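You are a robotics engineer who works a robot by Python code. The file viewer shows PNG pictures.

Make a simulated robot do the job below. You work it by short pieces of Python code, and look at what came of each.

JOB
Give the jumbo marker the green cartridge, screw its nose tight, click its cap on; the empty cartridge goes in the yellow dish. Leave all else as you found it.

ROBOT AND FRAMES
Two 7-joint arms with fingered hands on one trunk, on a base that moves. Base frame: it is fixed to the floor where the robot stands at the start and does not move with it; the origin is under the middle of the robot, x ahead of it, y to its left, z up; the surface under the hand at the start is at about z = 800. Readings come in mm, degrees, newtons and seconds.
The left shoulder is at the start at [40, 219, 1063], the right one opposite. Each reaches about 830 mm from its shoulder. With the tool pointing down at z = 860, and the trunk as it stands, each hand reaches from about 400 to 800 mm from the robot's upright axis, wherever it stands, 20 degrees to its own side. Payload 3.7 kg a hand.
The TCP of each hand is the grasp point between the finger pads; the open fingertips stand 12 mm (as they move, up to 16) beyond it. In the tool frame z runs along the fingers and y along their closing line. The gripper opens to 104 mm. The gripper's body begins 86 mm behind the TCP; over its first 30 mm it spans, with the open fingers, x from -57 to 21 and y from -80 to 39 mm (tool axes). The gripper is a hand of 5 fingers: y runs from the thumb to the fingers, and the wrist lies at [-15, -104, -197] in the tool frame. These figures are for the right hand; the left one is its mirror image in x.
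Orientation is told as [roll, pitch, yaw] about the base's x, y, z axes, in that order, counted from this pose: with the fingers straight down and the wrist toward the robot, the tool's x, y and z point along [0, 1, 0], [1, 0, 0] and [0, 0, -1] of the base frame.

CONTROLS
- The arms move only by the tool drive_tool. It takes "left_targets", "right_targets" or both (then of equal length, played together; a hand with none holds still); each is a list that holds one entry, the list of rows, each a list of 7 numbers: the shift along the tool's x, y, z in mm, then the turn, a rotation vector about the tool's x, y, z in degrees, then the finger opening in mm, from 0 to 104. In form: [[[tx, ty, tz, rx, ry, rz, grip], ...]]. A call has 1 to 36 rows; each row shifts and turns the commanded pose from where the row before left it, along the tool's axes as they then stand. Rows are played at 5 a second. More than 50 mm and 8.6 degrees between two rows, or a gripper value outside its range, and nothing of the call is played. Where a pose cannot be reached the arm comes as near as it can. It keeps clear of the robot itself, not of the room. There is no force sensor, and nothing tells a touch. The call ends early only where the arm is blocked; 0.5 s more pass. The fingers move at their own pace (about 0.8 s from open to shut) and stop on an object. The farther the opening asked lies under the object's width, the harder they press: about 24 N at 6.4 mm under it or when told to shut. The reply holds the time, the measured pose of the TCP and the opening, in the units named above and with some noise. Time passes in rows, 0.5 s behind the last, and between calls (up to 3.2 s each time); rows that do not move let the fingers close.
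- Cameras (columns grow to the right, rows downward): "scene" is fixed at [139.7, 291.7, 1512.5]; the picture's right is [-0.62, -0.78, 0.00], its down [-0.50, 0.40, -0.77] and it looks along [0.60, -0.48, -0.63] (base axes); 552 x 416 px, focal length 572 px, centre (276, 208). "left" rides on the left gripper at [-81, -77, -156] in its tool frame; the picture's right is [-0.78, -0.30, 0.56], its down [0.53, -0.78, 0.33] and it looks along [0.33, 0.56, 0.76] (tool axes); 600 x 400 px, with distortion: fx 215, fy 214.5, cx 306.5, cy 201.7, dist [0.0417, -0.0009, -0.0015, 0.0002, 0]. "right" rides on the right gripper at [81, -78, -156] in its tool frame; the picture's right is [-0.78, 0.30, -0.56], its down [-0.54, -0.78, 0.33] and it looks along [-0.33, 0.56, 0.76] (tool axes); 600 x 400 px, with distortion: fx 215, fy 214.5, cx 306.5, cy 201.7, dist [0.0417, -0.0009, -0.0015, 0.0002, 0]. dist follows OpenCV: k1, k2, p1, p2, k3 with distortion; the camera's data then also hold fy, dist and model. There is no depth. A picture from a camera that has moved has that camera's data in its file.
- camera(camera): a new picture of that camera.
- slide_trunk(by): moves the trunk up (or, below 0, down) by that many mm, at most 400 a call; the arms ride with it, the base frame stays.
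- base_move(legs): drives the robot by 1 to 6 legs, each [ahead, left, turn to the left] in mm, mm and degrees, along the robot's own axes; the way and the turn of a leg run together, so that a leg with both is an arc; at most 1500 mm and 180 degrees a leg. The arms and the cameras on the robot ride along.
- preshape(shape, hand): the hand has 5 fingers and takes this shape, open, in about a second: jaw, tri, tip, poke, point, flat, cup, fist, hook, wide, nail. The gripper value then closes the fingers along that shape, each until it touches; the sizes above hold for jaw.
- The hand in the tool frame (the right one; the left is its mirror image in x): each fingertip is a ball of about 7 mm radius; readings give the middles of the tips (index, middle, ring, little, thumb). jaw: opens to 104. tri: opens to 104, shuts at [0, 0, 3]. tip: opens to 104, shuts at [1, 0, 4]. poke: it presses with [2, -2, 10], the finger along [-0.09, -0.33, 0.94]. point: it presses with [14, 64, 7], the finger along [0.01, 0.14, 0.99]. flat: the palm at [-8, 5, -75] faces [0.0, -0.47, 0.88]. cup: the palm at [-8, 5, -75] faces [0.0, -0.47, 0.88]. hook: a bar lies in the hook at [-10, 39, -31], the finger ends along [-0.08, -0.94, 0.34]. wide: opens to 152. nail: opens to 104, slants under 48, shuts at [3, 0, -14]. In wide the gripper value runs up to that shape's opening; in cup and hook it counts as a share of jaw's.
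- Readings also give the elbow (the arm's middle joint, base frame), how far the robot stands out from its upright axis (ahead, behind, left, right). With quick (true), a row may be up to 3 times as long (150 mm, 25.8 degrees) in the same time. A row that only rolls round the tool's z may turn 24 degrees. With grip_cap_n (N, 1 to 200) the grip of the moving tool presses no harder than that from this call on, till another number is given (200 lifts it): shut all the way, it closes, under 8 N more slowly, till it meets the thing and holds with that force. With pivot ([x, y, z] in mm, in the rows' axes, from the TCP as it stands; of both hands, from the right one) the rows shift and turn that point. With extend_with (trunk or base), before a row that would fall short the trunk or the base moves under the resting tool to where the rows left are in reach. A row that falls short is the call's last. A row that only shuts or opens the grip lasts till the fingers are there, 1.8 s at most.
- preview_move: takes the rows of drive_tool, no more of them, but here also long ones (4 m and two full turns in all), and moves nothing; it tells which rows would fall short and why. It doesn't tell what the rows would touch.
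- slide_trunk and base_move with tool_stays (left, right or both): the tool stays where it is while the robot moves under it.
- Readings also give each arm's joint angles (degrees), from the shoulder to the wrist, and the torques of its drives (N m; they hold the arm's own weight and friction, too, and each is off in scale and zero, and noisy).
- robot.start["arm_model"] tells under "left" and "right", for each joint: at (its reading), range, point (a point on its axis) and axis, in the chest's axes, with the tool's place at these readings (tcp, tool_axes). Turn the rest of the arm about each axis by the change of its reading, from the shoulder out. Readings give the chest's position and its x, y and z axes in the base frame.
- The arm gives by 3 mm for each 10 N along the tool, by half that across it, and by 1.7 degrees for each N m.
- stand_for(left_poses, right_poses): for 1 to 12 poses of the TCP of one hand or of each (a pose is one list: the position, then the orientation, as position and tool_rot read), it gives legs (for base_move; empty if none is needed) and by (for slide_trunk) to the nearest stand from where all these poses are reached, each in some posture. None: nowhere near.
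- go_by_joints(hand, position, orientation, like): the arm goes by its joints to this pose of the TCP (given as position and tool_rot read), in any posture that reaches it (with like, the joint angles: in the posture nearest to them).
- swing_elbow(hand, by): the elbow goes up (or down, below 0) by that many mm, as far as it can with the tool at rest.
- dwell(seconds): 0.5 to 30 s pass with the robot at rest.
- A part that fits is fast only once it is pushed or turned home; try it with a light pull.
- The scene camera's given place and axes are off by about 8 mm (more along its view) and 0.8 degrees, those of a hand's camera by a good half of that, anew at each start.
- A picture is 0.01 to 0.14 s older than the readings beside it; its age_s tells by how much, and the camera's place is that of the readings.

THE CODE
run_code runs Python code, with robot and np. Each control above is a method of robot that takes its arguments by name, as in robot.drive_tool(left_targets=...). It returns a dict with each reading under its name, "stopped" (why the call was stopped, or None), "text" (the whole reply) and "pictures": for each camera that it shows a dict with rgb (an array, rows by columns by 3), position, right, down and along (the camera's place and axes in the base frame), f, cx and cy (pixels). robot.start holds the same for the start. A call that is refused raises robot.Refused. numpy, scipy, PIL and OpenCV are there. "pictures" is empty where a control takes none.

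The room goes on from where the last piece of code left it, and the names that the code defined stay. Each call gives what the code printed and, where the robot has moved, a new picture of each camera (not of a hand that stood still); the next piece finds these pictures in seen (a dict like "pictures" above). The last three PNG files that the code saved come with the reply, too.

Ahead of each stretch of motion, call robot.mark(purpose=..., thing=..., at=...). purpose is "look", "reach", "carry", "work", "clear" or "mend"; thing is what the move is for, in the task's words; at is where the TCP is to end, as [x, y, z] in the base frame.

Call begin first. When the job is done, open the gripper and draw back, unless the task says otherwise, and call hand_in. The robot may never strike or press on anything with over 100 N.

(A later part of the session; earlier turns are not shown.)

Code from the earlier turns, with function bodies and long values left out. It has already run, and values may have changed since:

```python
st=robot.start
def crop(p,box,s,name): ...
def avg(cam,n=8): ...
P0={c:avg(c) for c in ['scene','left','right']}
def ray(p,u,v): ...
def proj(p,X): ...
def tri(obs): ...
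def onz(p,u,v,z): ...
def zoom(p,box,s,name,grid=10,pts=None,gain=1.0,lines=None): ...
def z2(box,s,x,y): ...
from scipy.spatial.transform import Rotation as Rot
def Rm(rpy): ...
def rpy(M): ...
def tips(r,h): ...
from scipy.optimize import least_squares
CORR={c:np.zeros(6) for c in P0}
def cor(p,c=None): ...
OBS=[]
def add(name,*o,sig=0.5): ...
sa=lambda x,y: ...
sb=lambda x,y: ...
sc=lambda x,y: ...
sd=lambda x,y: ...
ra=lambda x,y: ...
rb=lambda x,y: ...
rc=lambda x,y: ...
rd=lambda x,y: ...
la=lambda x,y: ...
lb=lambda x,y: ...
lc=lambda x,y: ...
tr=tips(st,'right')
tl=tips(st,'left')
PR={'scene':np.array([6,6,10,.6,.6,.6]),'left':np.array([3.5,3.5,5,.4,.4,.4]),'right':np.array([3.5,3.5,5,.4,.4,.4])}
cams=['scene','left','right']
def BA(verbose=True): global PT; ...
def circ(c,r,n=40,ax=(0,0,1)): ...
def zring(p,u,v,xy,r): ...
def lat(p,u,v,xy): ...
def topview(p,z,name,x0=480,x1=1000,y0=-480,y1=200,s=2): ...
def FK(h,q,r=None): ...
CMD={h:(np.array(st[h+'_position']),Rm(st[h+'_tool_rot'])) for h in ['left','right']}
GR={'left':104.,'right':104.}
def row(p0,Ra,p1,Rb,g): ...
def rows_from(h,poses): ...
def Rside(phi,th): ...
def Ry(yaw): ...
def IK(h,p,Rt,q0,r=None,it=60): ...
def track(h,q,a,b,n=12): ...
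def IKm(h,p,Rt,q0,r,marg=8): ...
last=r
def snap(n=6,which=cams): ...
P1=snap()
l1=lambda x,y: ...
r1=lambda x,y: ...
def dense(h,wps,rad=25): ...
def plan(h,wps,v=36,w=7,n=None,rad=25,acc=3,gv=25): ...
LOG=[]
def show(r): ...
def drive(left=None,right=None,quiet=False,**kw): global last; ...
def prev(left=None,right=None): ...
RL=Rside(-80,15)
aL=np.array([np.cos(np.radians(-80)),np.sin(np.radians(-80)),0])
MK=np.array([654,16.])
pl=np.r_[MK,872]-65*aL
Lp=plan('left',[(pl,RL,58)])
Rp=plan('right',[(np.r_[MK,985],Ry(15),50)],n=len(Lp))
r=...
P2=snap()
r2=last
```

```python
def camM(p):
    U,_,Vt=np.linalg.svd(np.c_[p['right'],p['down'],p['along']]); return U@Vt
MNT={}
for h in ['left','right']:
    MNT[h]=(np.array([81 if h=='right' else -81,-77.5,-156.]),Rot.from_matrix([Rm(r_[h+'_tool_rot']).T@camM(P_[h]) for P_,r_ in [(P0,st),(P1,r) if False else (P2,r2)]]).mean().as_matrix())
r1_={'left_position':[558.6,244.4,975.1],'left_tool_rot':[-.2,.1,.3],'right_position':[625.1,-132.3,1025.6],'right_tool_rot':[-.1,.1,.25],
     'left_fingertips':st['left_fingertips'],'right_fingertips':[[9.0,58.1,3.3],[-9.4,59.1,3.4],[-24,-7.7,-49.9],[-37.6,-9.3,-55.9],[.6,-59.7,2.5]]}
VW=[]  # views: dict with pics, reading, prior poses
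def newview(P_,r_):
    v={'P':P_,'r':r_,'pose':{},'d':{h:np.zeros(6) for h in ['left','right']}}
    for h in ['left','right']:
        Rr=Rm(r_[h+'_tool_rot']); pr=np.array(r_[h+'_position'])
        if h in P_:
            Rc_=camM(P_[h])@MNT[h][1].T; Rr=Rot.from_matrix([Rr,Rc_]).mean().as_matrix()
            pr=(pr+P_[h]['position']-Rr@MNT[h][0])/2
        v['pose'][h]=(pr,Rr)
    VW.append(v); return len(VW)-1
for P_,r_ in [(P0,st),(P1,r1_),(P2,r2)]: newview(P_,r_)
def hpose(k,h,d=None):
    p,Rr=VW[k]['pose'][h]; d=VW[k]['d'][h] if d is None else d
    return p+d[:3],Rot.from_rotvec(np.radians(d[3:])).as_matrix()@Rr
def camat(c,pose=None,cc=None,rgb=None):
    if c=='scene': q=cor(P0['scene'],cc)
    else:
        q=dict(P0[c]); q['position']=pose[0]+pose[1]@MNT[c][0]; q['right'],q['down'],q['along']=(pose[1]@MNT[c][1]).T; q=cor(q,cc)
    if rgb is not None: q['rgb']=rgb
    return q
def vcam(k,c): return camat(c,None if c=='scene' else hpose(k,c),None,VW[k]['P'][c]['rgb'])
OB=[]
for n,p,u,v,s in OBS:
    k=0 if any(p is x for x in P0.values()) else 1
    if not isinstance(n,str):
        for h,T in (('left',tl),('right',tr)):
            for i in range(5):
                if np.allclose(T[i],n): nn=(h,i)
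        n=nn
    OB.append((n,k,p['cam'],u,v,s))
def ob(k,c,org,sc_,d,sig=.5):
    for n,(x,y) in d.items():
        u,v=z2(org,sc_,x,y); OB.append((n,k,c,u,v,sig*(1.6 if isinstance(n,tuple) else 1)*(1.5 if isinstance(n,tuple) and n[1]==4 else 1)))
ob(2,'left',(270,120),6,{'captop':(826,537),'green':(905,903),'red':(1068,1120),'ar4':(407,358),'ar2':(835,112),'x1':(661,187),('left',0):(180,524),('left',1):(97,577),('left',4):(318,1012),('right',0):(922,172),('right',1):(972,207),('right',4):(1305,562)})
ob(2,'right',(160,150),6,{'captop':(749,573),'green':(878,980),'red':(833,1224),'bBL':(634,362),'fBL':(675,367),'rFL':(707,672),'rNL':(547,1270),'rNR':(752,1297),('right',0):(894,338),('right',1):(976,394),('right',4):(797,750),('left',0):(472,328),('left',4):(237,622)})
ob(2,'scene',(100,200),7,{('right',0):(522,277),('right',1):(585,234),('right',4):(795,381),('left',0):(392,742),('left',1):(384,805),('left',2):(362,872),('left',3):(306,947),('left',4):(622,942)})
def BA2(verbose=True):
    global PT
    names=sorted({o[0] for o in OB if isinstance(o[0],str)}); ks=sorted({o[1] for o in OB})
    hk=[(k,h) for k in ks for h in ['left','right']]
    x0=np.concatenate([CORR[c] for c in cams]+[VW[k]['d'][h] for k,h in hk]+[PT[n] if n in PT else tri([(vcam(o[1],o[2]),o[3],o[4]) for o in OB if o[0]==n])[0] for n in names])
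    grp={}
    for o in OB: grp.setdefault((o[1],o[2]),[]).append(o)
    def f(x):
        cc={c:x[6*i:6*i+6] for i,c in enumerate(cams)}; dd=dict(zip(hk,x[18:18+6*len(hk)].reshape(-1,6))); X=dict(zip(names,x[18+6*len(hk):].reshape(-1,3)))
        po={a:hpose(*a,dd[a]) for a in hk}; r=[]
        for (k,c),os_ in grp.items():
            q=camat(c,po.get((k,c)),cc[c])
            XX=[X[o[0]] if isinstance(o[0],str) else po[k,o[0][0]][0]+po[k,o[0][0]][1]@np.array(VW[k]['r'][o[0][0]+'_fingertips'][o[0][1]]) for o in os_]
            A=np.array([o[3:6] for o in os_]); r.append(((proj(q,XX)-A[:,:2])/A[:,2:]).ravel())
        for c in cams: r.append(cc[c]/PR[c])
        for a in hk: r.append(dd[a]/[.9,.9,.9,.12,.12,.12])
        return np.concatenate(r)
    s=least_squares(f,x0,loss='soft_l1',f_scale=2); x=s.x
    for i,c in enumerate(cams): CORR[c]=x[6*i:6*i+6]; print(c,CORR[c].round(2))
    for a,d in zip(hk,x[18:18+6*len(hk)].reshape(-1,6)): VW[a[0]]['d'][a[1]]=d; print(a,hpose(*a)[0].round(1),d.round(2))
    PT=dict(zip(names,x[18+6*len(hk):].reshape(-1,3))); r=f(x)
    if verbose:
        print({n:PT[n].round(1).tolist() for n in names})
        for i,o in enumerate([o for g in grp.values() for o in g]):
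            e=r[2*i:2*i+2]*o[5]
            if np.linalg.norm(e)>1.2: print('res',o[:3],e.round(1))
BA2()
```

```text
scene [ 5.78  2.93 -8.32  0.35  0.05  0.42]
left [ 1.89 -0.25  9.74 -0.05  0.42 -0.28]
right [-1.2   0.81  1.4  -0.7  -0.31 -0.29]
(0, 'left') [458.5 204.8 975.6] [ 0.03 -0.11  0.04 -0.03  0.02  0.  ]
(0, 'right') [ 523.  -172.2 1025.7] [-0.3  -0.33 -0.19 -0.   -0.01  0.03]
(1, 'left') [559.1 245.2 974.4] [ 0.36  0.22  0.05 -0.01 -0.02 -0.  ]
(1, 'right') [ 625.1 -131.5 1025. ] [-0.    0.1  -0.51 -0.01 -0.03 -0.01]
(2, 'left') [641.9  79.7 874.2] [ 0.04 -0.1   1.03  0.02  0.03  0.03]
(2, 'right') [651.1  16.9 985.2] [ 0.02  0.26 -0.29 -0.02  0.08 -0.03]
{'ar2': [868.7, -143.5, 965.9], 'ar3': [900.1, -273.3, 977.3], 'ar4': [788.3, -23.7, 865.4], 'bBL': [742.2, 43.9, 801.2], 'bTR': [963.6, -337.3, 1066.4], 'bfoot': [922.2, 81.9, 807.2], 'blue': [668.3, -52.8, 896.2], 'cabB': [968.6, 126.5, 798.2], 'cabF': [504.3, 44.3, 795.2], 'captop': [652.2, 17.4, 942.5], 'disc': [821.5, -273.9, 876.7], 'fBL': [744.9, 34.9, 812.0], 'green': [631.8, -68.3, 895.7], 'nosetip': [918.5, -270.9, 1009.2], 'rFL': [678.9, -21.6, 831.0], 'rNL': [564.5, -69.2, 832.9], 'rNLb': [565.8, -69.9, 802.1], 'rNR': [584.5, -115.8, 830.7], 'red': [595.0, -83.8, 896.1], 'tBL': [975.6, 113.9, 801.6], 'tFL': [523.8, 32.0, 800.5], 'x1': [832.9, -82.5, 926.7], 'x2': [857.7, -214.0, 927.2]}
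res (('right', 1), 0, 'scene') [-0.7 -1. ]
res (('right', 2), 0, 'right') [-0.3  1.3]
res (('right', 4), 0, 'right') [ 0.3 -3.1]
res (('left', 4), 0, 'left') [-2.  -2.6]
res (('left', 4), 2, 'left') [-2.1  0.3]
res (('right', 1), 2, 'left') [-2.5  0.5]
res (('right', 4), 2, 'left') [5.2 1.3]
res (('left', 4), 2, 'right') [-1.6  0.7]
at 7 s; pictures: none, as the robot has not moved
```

```python
MK=np.array([652.3,17.3]); ZT=801.5
OFF={'left':np.array([-.7,-.3,1.8]),'right':np.array([-2.6,.8,0.2])}
gl=np.r_[MK,850.5]-1.5*aL-OFF['left']
Lp=plan('left',[(gl-28*aL+[0,0,1.5],RL,50),(gl,RL,42)],v=16)
robot.mark(purpose="reach",thing="jumbo marker's barrel",at=[float(x) for x in gl])
print(len(Lp)); r=drive(Lp)
P3=snap(); k3=newview(P3,r)
def ov(k,c,box,s,name,pts=None,gain=1.5):
    q=vcam(k,c); zoom(q,box,s,name,gain=gain,pts=None if pts is None else proj(q,pts))
def tp(k,h):
    p,Rr=hpose(k,h); return p+np.array(VW[k]['r'][h+'_fingertips'])@Rr.T
pts=np.vstack([circ([*MK,z],13) for z in (ZT,873.5,896,942.5)]+[tp(k3,'left')])
ov(k3,'left',(240,130,470,330),6,'a.png',pts); ov(k3,'right',(190,190,320,310),9,'b.png',pts); ov(k3,'scene',(140,240,260,370),9,'c.png',pts)
```

```text
7
left [652.9, 19.4, 849.8] [-74.8, 0.0, 9.8] w 42.5 | err [0.2 0.3 1.1] [ 0.2  0.  -0.2]
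   tips [[-6.3, 28.1, 4.1], [10.8, 28.3, 3.9], [27.3, 28.8, 0.0], [43.7, 31.6, -12.1], [-0.5, -29.2, 2.8]] 
   q [28.0, 22.2, -36.9, 101.7, 37.9, -31.8, 78.6] elbow [295.4, 364.1, 805.9] tq [10.8, -0.5, 4.52, 6.18, 0.0, 1.14, -0.05]
right [651.7, 15.5, 985.6] [0.0, 0.3, 15.1] w 49.5 | err [-2.3 -0.5  0.6] [-0.1  0.3  0.1]
   tips [[9.1, 31.8, 3.0], [-9.5, 32.5, 4.2], [-25.1, -7.0, -55.3], [-37.1, -7.6, -62.2], [1.0, -32.8, 1.9]] 
   q [87.2, 19.5, -62.7, 91.4, -122.0, 93.0, -132.1] elbow [447.4, -269.5, 1054.6] tq [16.52, 1.18, 5.61, 1.11, -0.58, -0.59, -0.1]
t 8.5 chest [105.1, 39.9, 1060.7] stopped: None
at 8 s; pictures: scene, left, a.png, b.png, c.png
```

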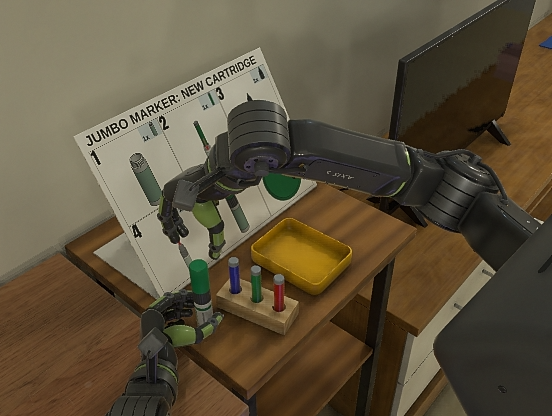

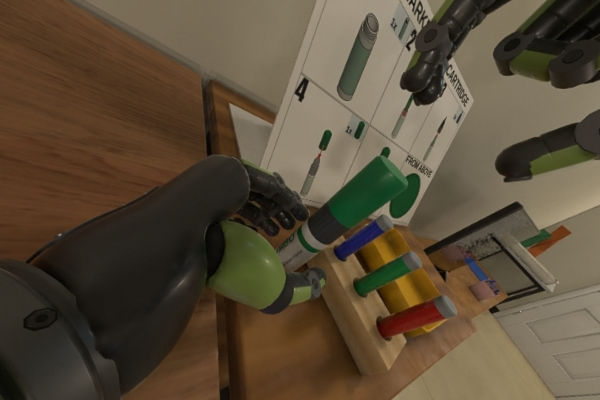

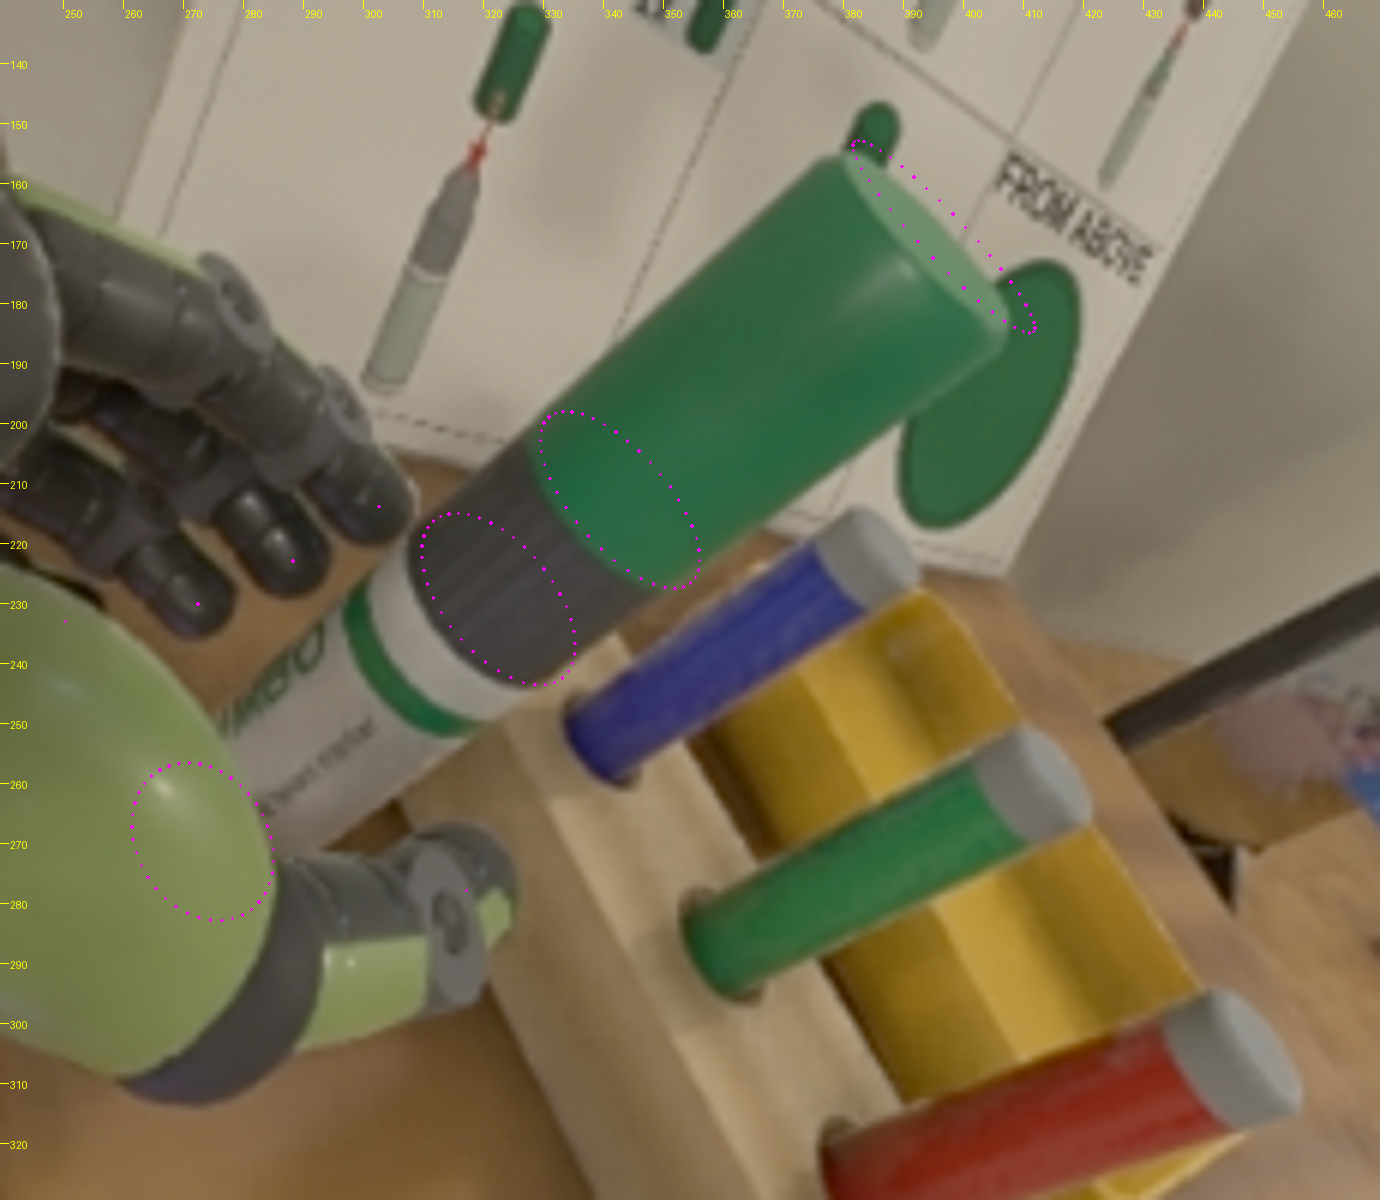

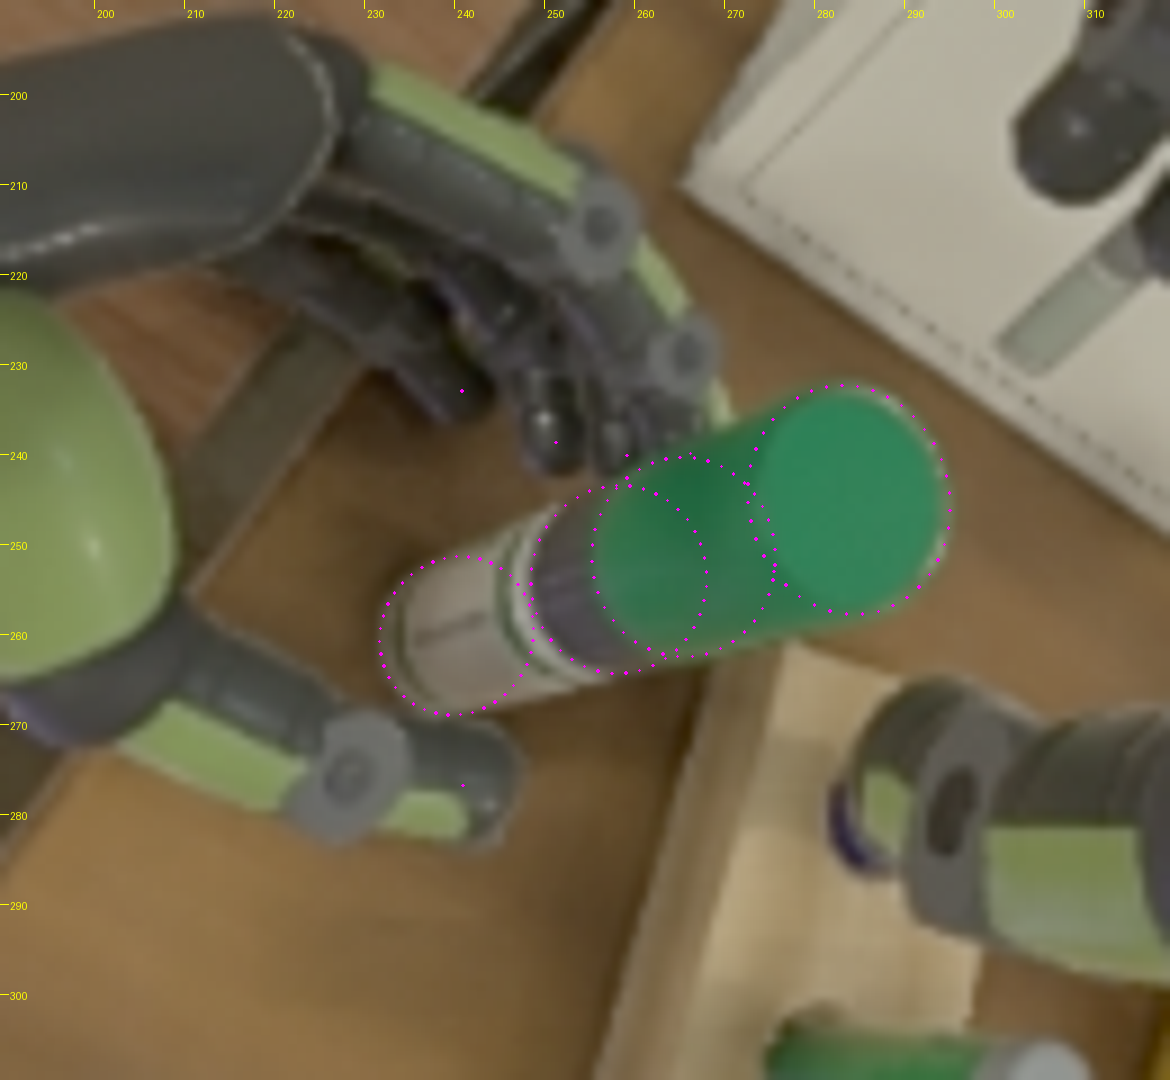

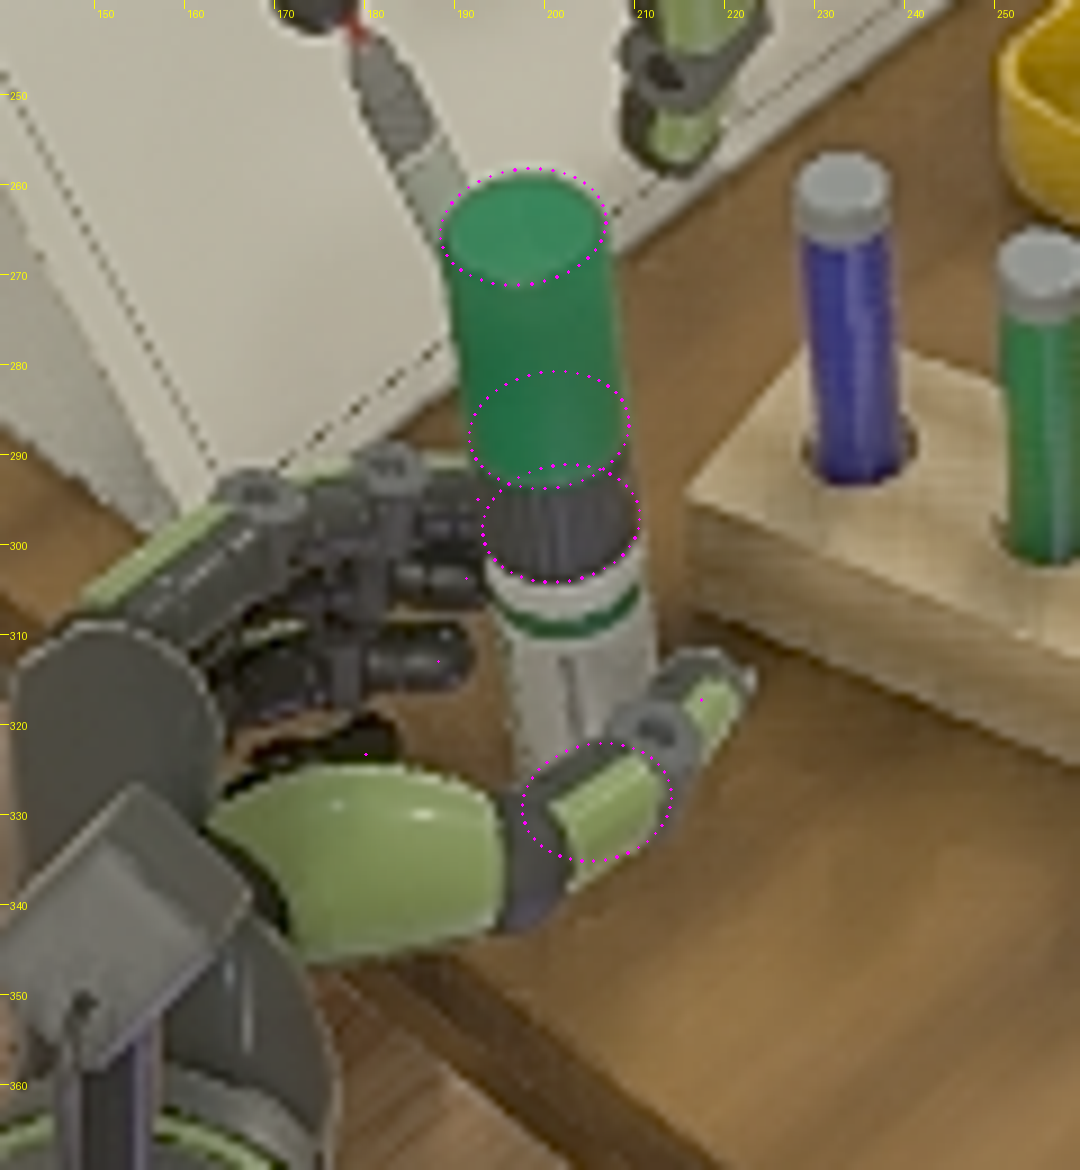

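```python
ob(3,'left',(240,130),6,{'captop':(925,243),'green':(1057,773),'red':(1257,1053),'blue':(886,547),'ar4':(477,153),'ar2':(1183,37),('left',0):(372,505),('left',1):(287,556),('left',2):(194,598),('left',4):(466,880)})
ob(3,'scene',(140,240),9,{('left',2):(437,656),('left',4):(705,695)})
ob(3,'right',(190,190),9,{('left',2):(553,441),('left',4):(468,778),'captop':(849,500),'bBL':(677,184),'rFL':(785,642)})
BA2()
MK=PT['captop'][:2].copy()
```

```text
scene [ 5.97  2.4  -8.5   0.31  0.05  0.51]
left [ 2.73  0.32  9.14  0.03  0.28 -0.38]
right [-1.04  0.9   1.59 -0.68 -0.34 -0.22]
(0, 'left') [458.5 204.9 975.2] [ 0.    0.02 -0.29 -0.    0.03 -0.01]
(0, 'right') [ 522.9 -172.2 1025.6] [-0.43 -0.42 -0.35  0.   -0.02  0.03]
(1, 'left') [559.2 245.4 974.2] [ 0.45  0.42 -0.18 -0.   -0.   -0.01]
(1, 'right') [ 625.  -131.7 1024.8] [-0.08 -0.04 -0.65 -0.   -0.04 -0.02]
(2, 'left') [642.4  79.7 873.8] [ 0.5  -0.12  0.64  0.   -0.03 -0.06]
(2, 'right') [651.1  16.8 985.3] [-0.    0.11 -0.27 -0.02  0.06 -0.02]
(3, 'left') [652.   18.6 851. ] [-0.26  0.24  1.02 -0.01  0.07  0.19]
(3, 'right') [651.1  16.1 985.8] [-0.03 -0.16  0.2  -0.02  0.02  0.  ]
{'ar2': [866.6, -143.7, 966.8], 'ar3': [899.4, -273.4, 977.4], 'ar4': [788.7, -23.7, 865.4], 'bBL': [742.7, 43.9, 800.9], 'bTR': [962.9, -337.6, 1066.2], 'bfoot': [920.1, 82.6, 809.4], 'blue': [668.9, -53.0, 895.6], 'cabB': [968.9, 126.5, 798.5], 'cabF': [504.2, 44.5, 795.3], 'captop': [652.3, 17.2, 942.2], 'disc': [821.0, -273.9, 876.7], 'fBL': [745.3, 34.8, 811.9], 'green': [631.9, -68.3, 896.0], 'nosetip': [917.9, -271.1, 1009.2], 'rFL': [679.2, -21.6, 830.7], 'rNL': [564.6, -69.2, 832.5], 'rNLb': [565.9, -69.9, 801.8], 'rNR': [584.6, -115.8, 830.3], 'red': [595.1, -83.9, 895.9], 'tBL': [972.9, 114.4, 804.2], 'tFL': [523.9, 32.0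, 800.2], 'x1': [833.1, -82.8, 926.6], 'x2': [857.4, -214.2, 927.2]}
res (('right', 1), 0, 'scene') [-0.8 -1. ]
res (('right', 2), 0, 'right') [-0.3  1.3]
res (('right', 4), 0, 'right') [ 0.3 -3. ]
res (('left', 4), 0, 'left') [-2.9 -3.4]
res ('ar2', 2, 'left') [1.  0.7]
res (('left', 4), 2, 'left') [-2.8 -0.4]
res (('right', 1), 2, 'left') [-2.5  0.4]
res (('right', 4), 2, 'left') [5.1 1.1]
res (('left', 4), 2, 'right') [-1.5  0.5]
res ('ar2', 3, 'left') [-30.6 -22. ]
res (('left', 4), 3, 'left') [-0.6  1.1]
at 8 s; pictures: none, as the robot has not moved
```

```python
OB=[(('ar3',)+o[1:] if o[:3]==('ar2',3,'left') else o) for o in OB]
def rt(xy,z,yaw,c=(0,1.1)):
    Rr=Ry(yaw); return np.r_[xy,z]-Rr@np.array([c[0],c[1],0])-OFF['right'],Rr
pc,Rcap=rt(MK,926,15)
Rp=plan('right',[(pc,Rcap,42)],v=16)
n=len(Rp); gs=list(np.linspace(34,16,4))+[16]*(n-4)
Lp=[(CMD['left'][0],RL,float(g)) for g in gs]
robot.mark(purpose="reach",thing="jumbo marker's barrel and cap",at=[float(x) for x in pc])
r=drive(Lp,Rp)
P4=snap(); k4=newview(P4,r); VW[k4]['pose']['left']=hpose(k3,'left')
pts=np.vstack([circ([*MK,z],13) for z in (ZT,873.5,896,942.2)]+[tp(k4,'left'),tp(k4,'right')])
ov(k4,'left',(240,110,470,330),6,'a.png',pts); ov(k4,'right',(200,170,360,310),8,'b.png',pts); ov(k4,'scene',(140,230,260,360),9,'c.png',pts)
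```

```text
left [652.5, 19.6, 849.8] [-74.8, 0.0, 9.8] w 18.6 | err [-0.2  0.5  1.1] [ 0.2  0.  -0.2]
   tips [[-7.3, 16.3, 3.8], [11.2, 17.1, 4.8], [28.6, 13.1, -0.4], [43.4, 14.3, -12.5], [-0.9, -17.7, 3.2]] 
   q [27.7, 22.3, -37.1, 101.3, 37.9, -31.0, 78.3] elbow [293.4, 368.2, 811.0] tq [11.45, 0.04, 3.91, 5.72, 0.1, 1.01, -0.15]
right [653.0, 15.1, 925.6] [0.0, 0.2, 15.1] w 42.7 | err [-0.9 -1.  -0.2] [-0.1  0.2  0.1]
   tips [[8.3, 28.0, 4.0], [-9.1, 27.7, 3.8], [-25.1, -7.0, -55.3], [-36.8, -8.4, -61.0], [0.3, -29.0, 3.0]] 
   q [79.6, 21.3, -64.9, 94.7, -127.8, 88.5, -130.6] elbow [444.0, -278.9, 1021.3] tq [15.84, 1.31, 5.46, 2.03, -0.71, -0.7, -0.11]
t 10.4 chest [104.2, 39.7, 1065.0] stopped: None
at 10 s; pictures: scene, right, left, a.png, b.png, c.png
```

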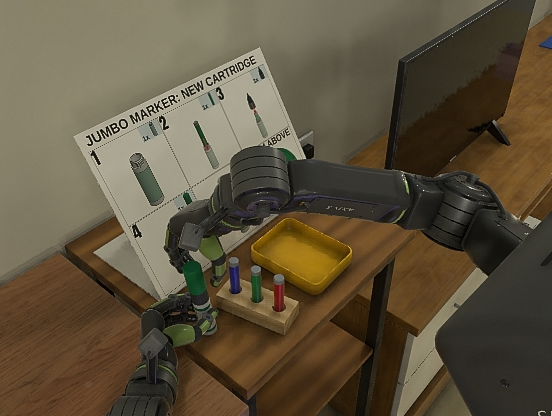

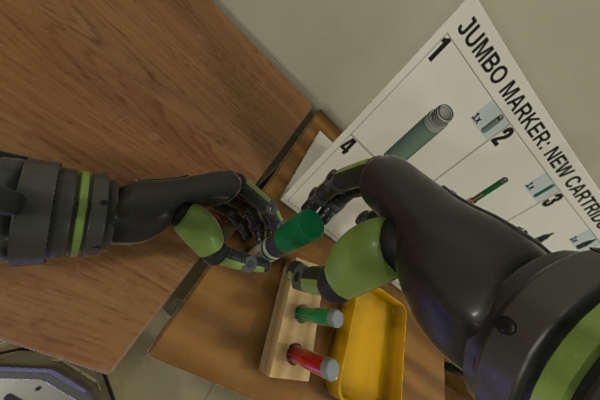

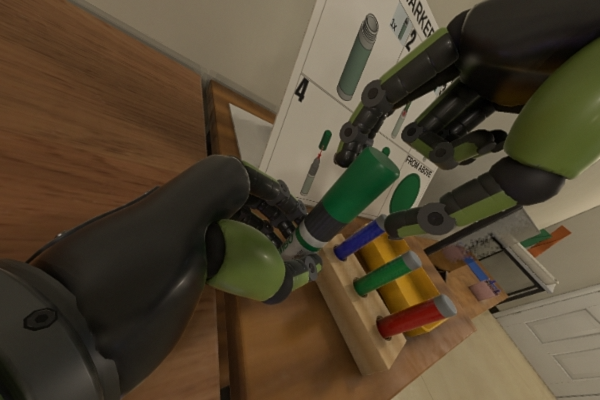

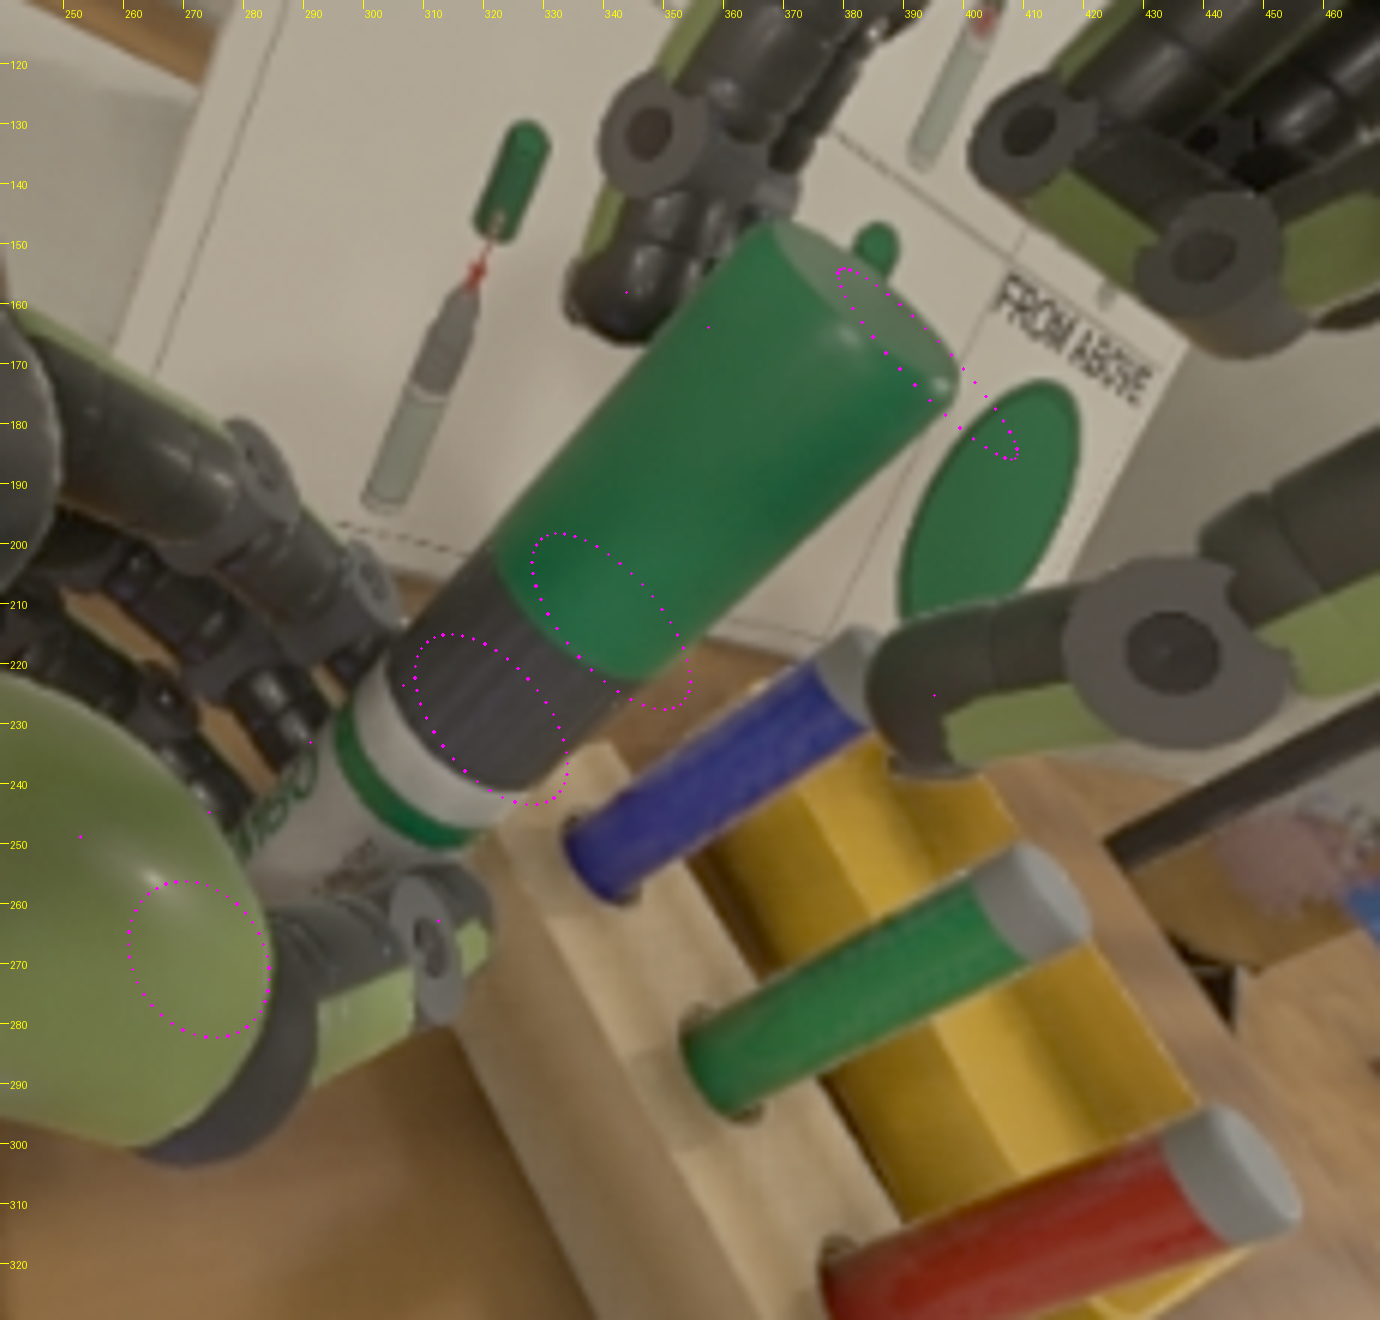

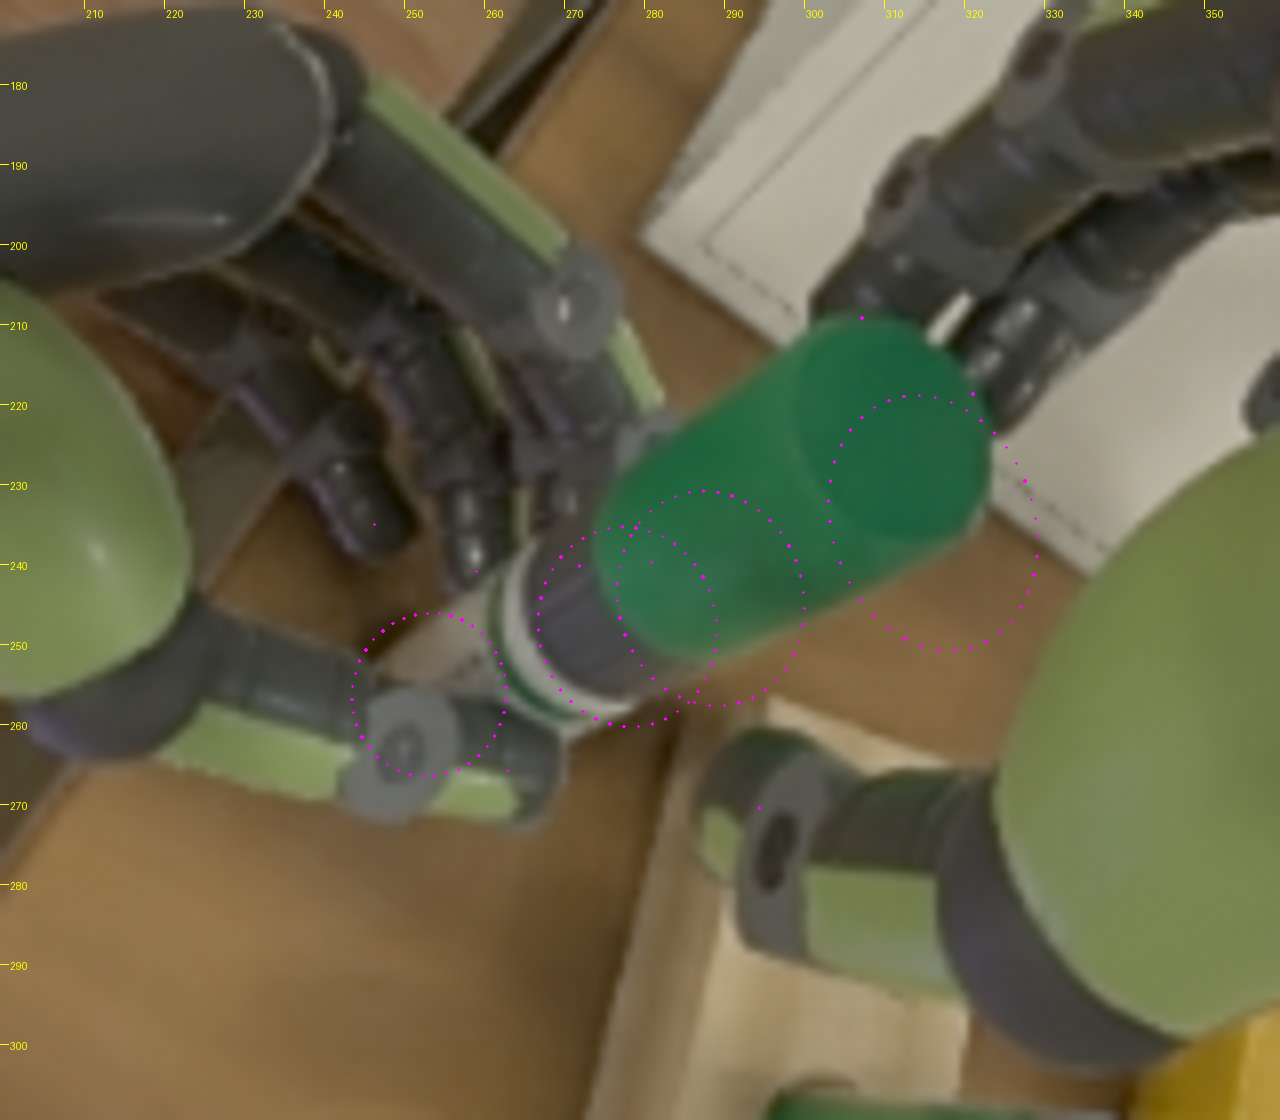

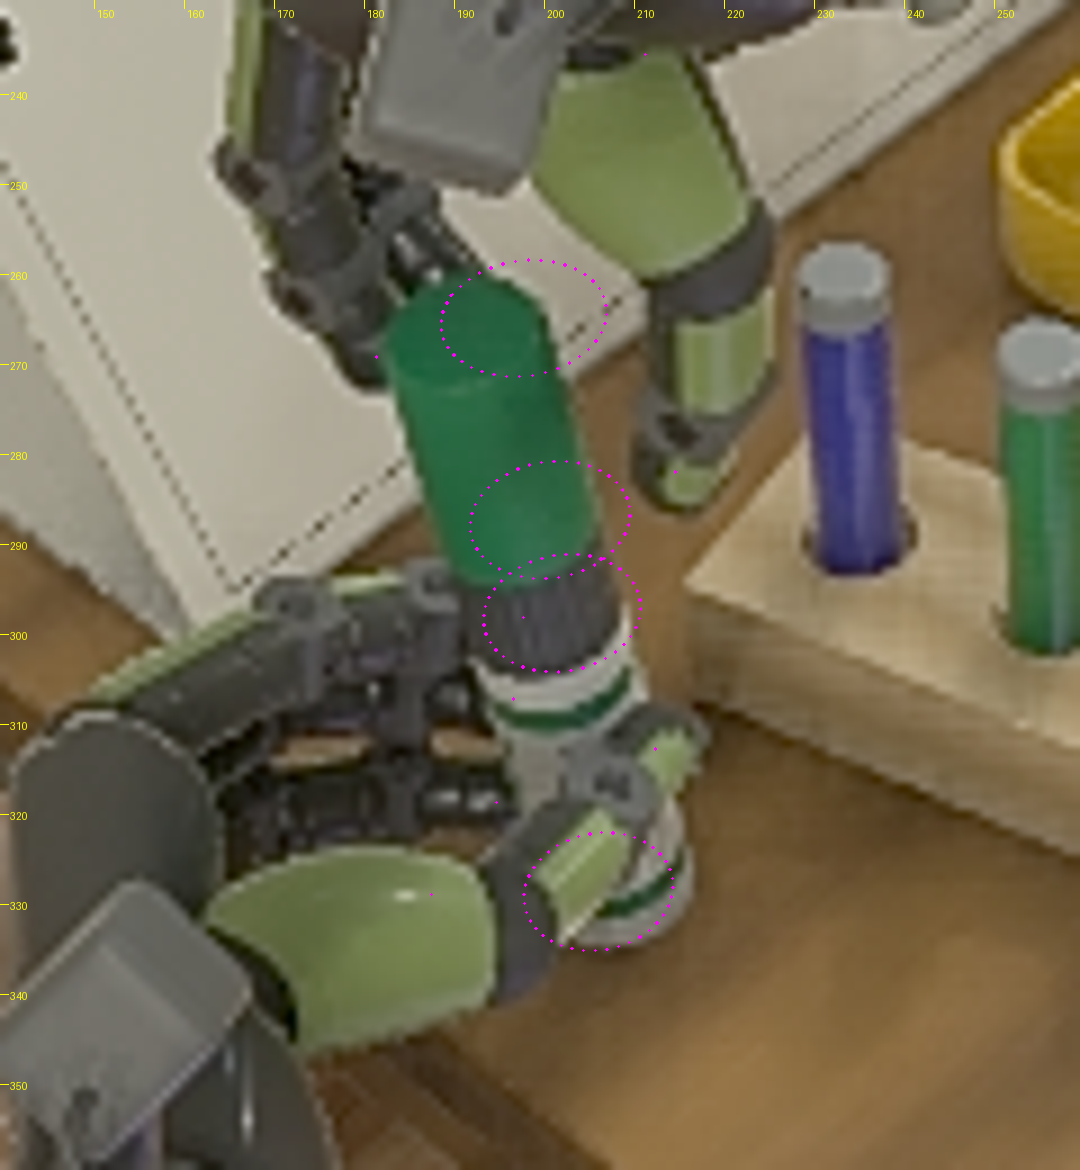

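```python
from scipy.ndimage import map_coordinates, gaussian_filter
def sil(q,A,d,rad,ss,side):
    C=A+np.outer(ss,d); w=q['position']-C; w=w-np.outer(w@d,d); D=np.linalg.norm(w,axis=1,keepdims=True); e=w/D; t=np.cross(d,e)
    return C+rad*(e*rad/D+side*t*np.sqrt(1-(rad/D)**2))
def axd(x): d=np.array([x[2],x[3],1.]); return d/np.linalg.norm(d)
def edges(q,A,d,rad,ss,side,srch):
    X=sil(q,A,d,rad,ss,side); uv=proj(q,X); tg=proj(q,X+d*.5)-uv; tg/=np.linalg.norm(tg,axis=1,keepdims=True); nr=np.c_[-tg[:,1],tg[:,0]]
    o=np.arange(-srch-1,srch+1.01,.2); img=q['rgb'].astype(float); out=[]
    for i in range(len(ss)):
        pr=0
        for a in (-.7,0,.7):
            pp=uv[i]+a*tg[i]+np.outer(o,nr[i]); pr=pr+np.stack([map_coordinates(img[...,c],[pp[:,1],pp[:,0]],order=1) for c in range(3)],1)/3
        g=np.linalg.norm(pr[6:]-pr[:-6],axis=1); oo=o[3:-3]; g=gaussian_filter(g,1.2); j=np.argmax(g*np.exp(-.5*(oo/(1.2*srch))**2))
        if 0<j<len(g)-1 and g[j]>6: out.append((ss[i],uv[i]+oo[j]*nr[i],nr[i],g[j]))
    return out
def fitcyl(specs,x0,z0,srch=(3,2,1.5),tiltsig=None,tilt0=None,dr=True):
    # specs: (cam, radius, zlo, zhi, sides); x=[x,y,dx/dz,dy/dz] at height z0
    x=np.r_[x0,0.]
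    for sr in srch:
        A=np.array([x[0],x[1],z0]); d=axd(x); E=[]
        for q,rad,a,b,sides in specs:
            for sd in sides:
                e=edges(q,A,d,rad+x[4],np.arange(a,b+.01,1.5)-z0,sd,sr)
                if e: E.append((q,rad,sd,np.array([t[0] for t in e]),np.array([t[1] for t in e]),np.array([t[2] for t in e])))
        def f(x):
            A=np.array([x[0],x[1],z0]); d=axd(x)
            r=[((proj(q,sil(q,A,d,rad+x[4],s,sd))-uv)*n).sum(1) for q,rad,sd,s,uv,n in E]
            r.append([x[4]/(1 if dr else .01)])
            if tiltsig: r.append((x[2:4]-(0 if tilt0 is None else tilt0))/np.radians(tiltsig))
            return np.concatenate(r)
        s=least_squares(f,x,loss='cauchy',f_scale=.4,x_scale=[1,1,.01,.01,1]); x=s.x
    rr=f(x); i=0; info=[]
    for q,rad,sd,s_,uv,n in E:
        info.append((q['cam'][0],sd,len(s_),round(float(np.median(rr[i:i+len(s_)])),2),round(float(np.std(rr[i:i+len(s_)])),2))); i+=len(s_)
    print('axis at z',z0,x[:2].round(2),'tilt deg',np.degrees(x[2:4]).round(2),'dr',x[4].round(2),info)
    return x[:4]
def rings(x,z0,prof):
    d=axd(x); A=np.array([x[0],x[1],z0]); return np.vstack([circ(A+d*(z-z0),r_,ax=d) for z,r_ in prof])
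BA2(False)
VW[k4]['pose']['left']=hpose(k3,'left')
B=(-1,1)
qs={c:vcam(k3,c) for c in cams}
x3=fitcyl([(qs['left'],13,858,938,B),(qs['right'],13,895,938,B),(qs['scene'],13,860,938,B)],[652.3,17.2,0,0],850)
qs={c:vcam(k4,c) for c in cams}
t=tri([(qs['left'],*z2((240,110),6,866,303)),(qs['right'],*z2((200,170),8,893,428)),(qs['scene'],*z2((140,230),9,467,333))]); print(t)
x4=fitcyl([(qs['left'],13,862,938,B),(qs['right'],13,885,938,B),(qs['scene'],13,860,938,B)],[652.3,17.2,(t[0][0]-652.3)/92,(t[0][1]-17.2)/92],850)
pts=rings(x4,850,[(z,13) for z in (ZT,873.5,896,942.2)])
ov(k4,'left',(240,110,470,330),5,'a.png',pts); ov(k4,'right',(200,170,360,310),6,'b.png',pts); ov(k4,'scene',(140,230,260,360),7,'c.png',pts)
```

```text
scene [ 6.58  3.03 -8.73  0.35  0.    0.43]
left [ 2.72  0.05  9.26 -0.04  0.29 -0.34]
right [-1.16  0.95  1.47 -0.67 -0.32 -0.29]
(0, 'left') [458.5 204.8 975.4] [-0.01 -0.05 -0.13 -0.03  0.02 -0.  ]
(0, 'right') [ 523.  -172.3 1025.6] [-0.36 -0.44 -0.33  0.   -0.01  0.03]
(1, 'left') [559.2 245.4 974.3] [ 0.44  0.38 -0.09 -0.01 -0.02 -0.01]
(1, 'right') [ 625.  -131.6 1024.9] [-0.03  0.04 -0.59 -0.01 -0.04 -0.01]
(2, 'left') [642.2  79.8 873.8] [ 0.32 -0.01  0.59  0.01  0.01  0.03]
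(2, 'right') [651.   16.9 985.2] [-0.05  0.23 -0.38 -0.02  0.06 -0.03]
(3, 'left') [652.1  18.3 850.9] [-0.09 -0.01  0.9   0.02  0.04  0.03]
(3, 'right') [651.1  16.2 985.7] [-0.05 -0.1   0.13 -0.02  0.02  0.  ]
axis at z 850 [653.33  17.03] tilt deg [-0.82  0.4 ] dr 0.18 [('l', -1, 54, 0.06, 0.5), ('l', 1, 54, -0.1, 0.41), ('r', -1, 29, -0.12, 0.18), ('r', 1, 29, -0.47, 0.48), ('s', -1, 45, -0.05, 0.28), ('s', 1, 53, 0.34, 0.32)]
(array([655.3,  26.5, 942.5]), [0.1, 0.7, 0.6])
axis at z 850 [652.24  18.46] tilt deg [1.6  5.36] dr 0.07 [('l', -1, 50, 0.08, 0.44), ('l', 1, 51, -0.09, 0.36), ('r', -1, 36, -0.11, 0.55), ('r', 1, 36, 0.12, 0.42), ('s', -1, 53, -0.11, 0.4), ('s', 1, 53, 0.12, 0.28)]
at 10 s; pictures: a.png, b.png, c.png
```

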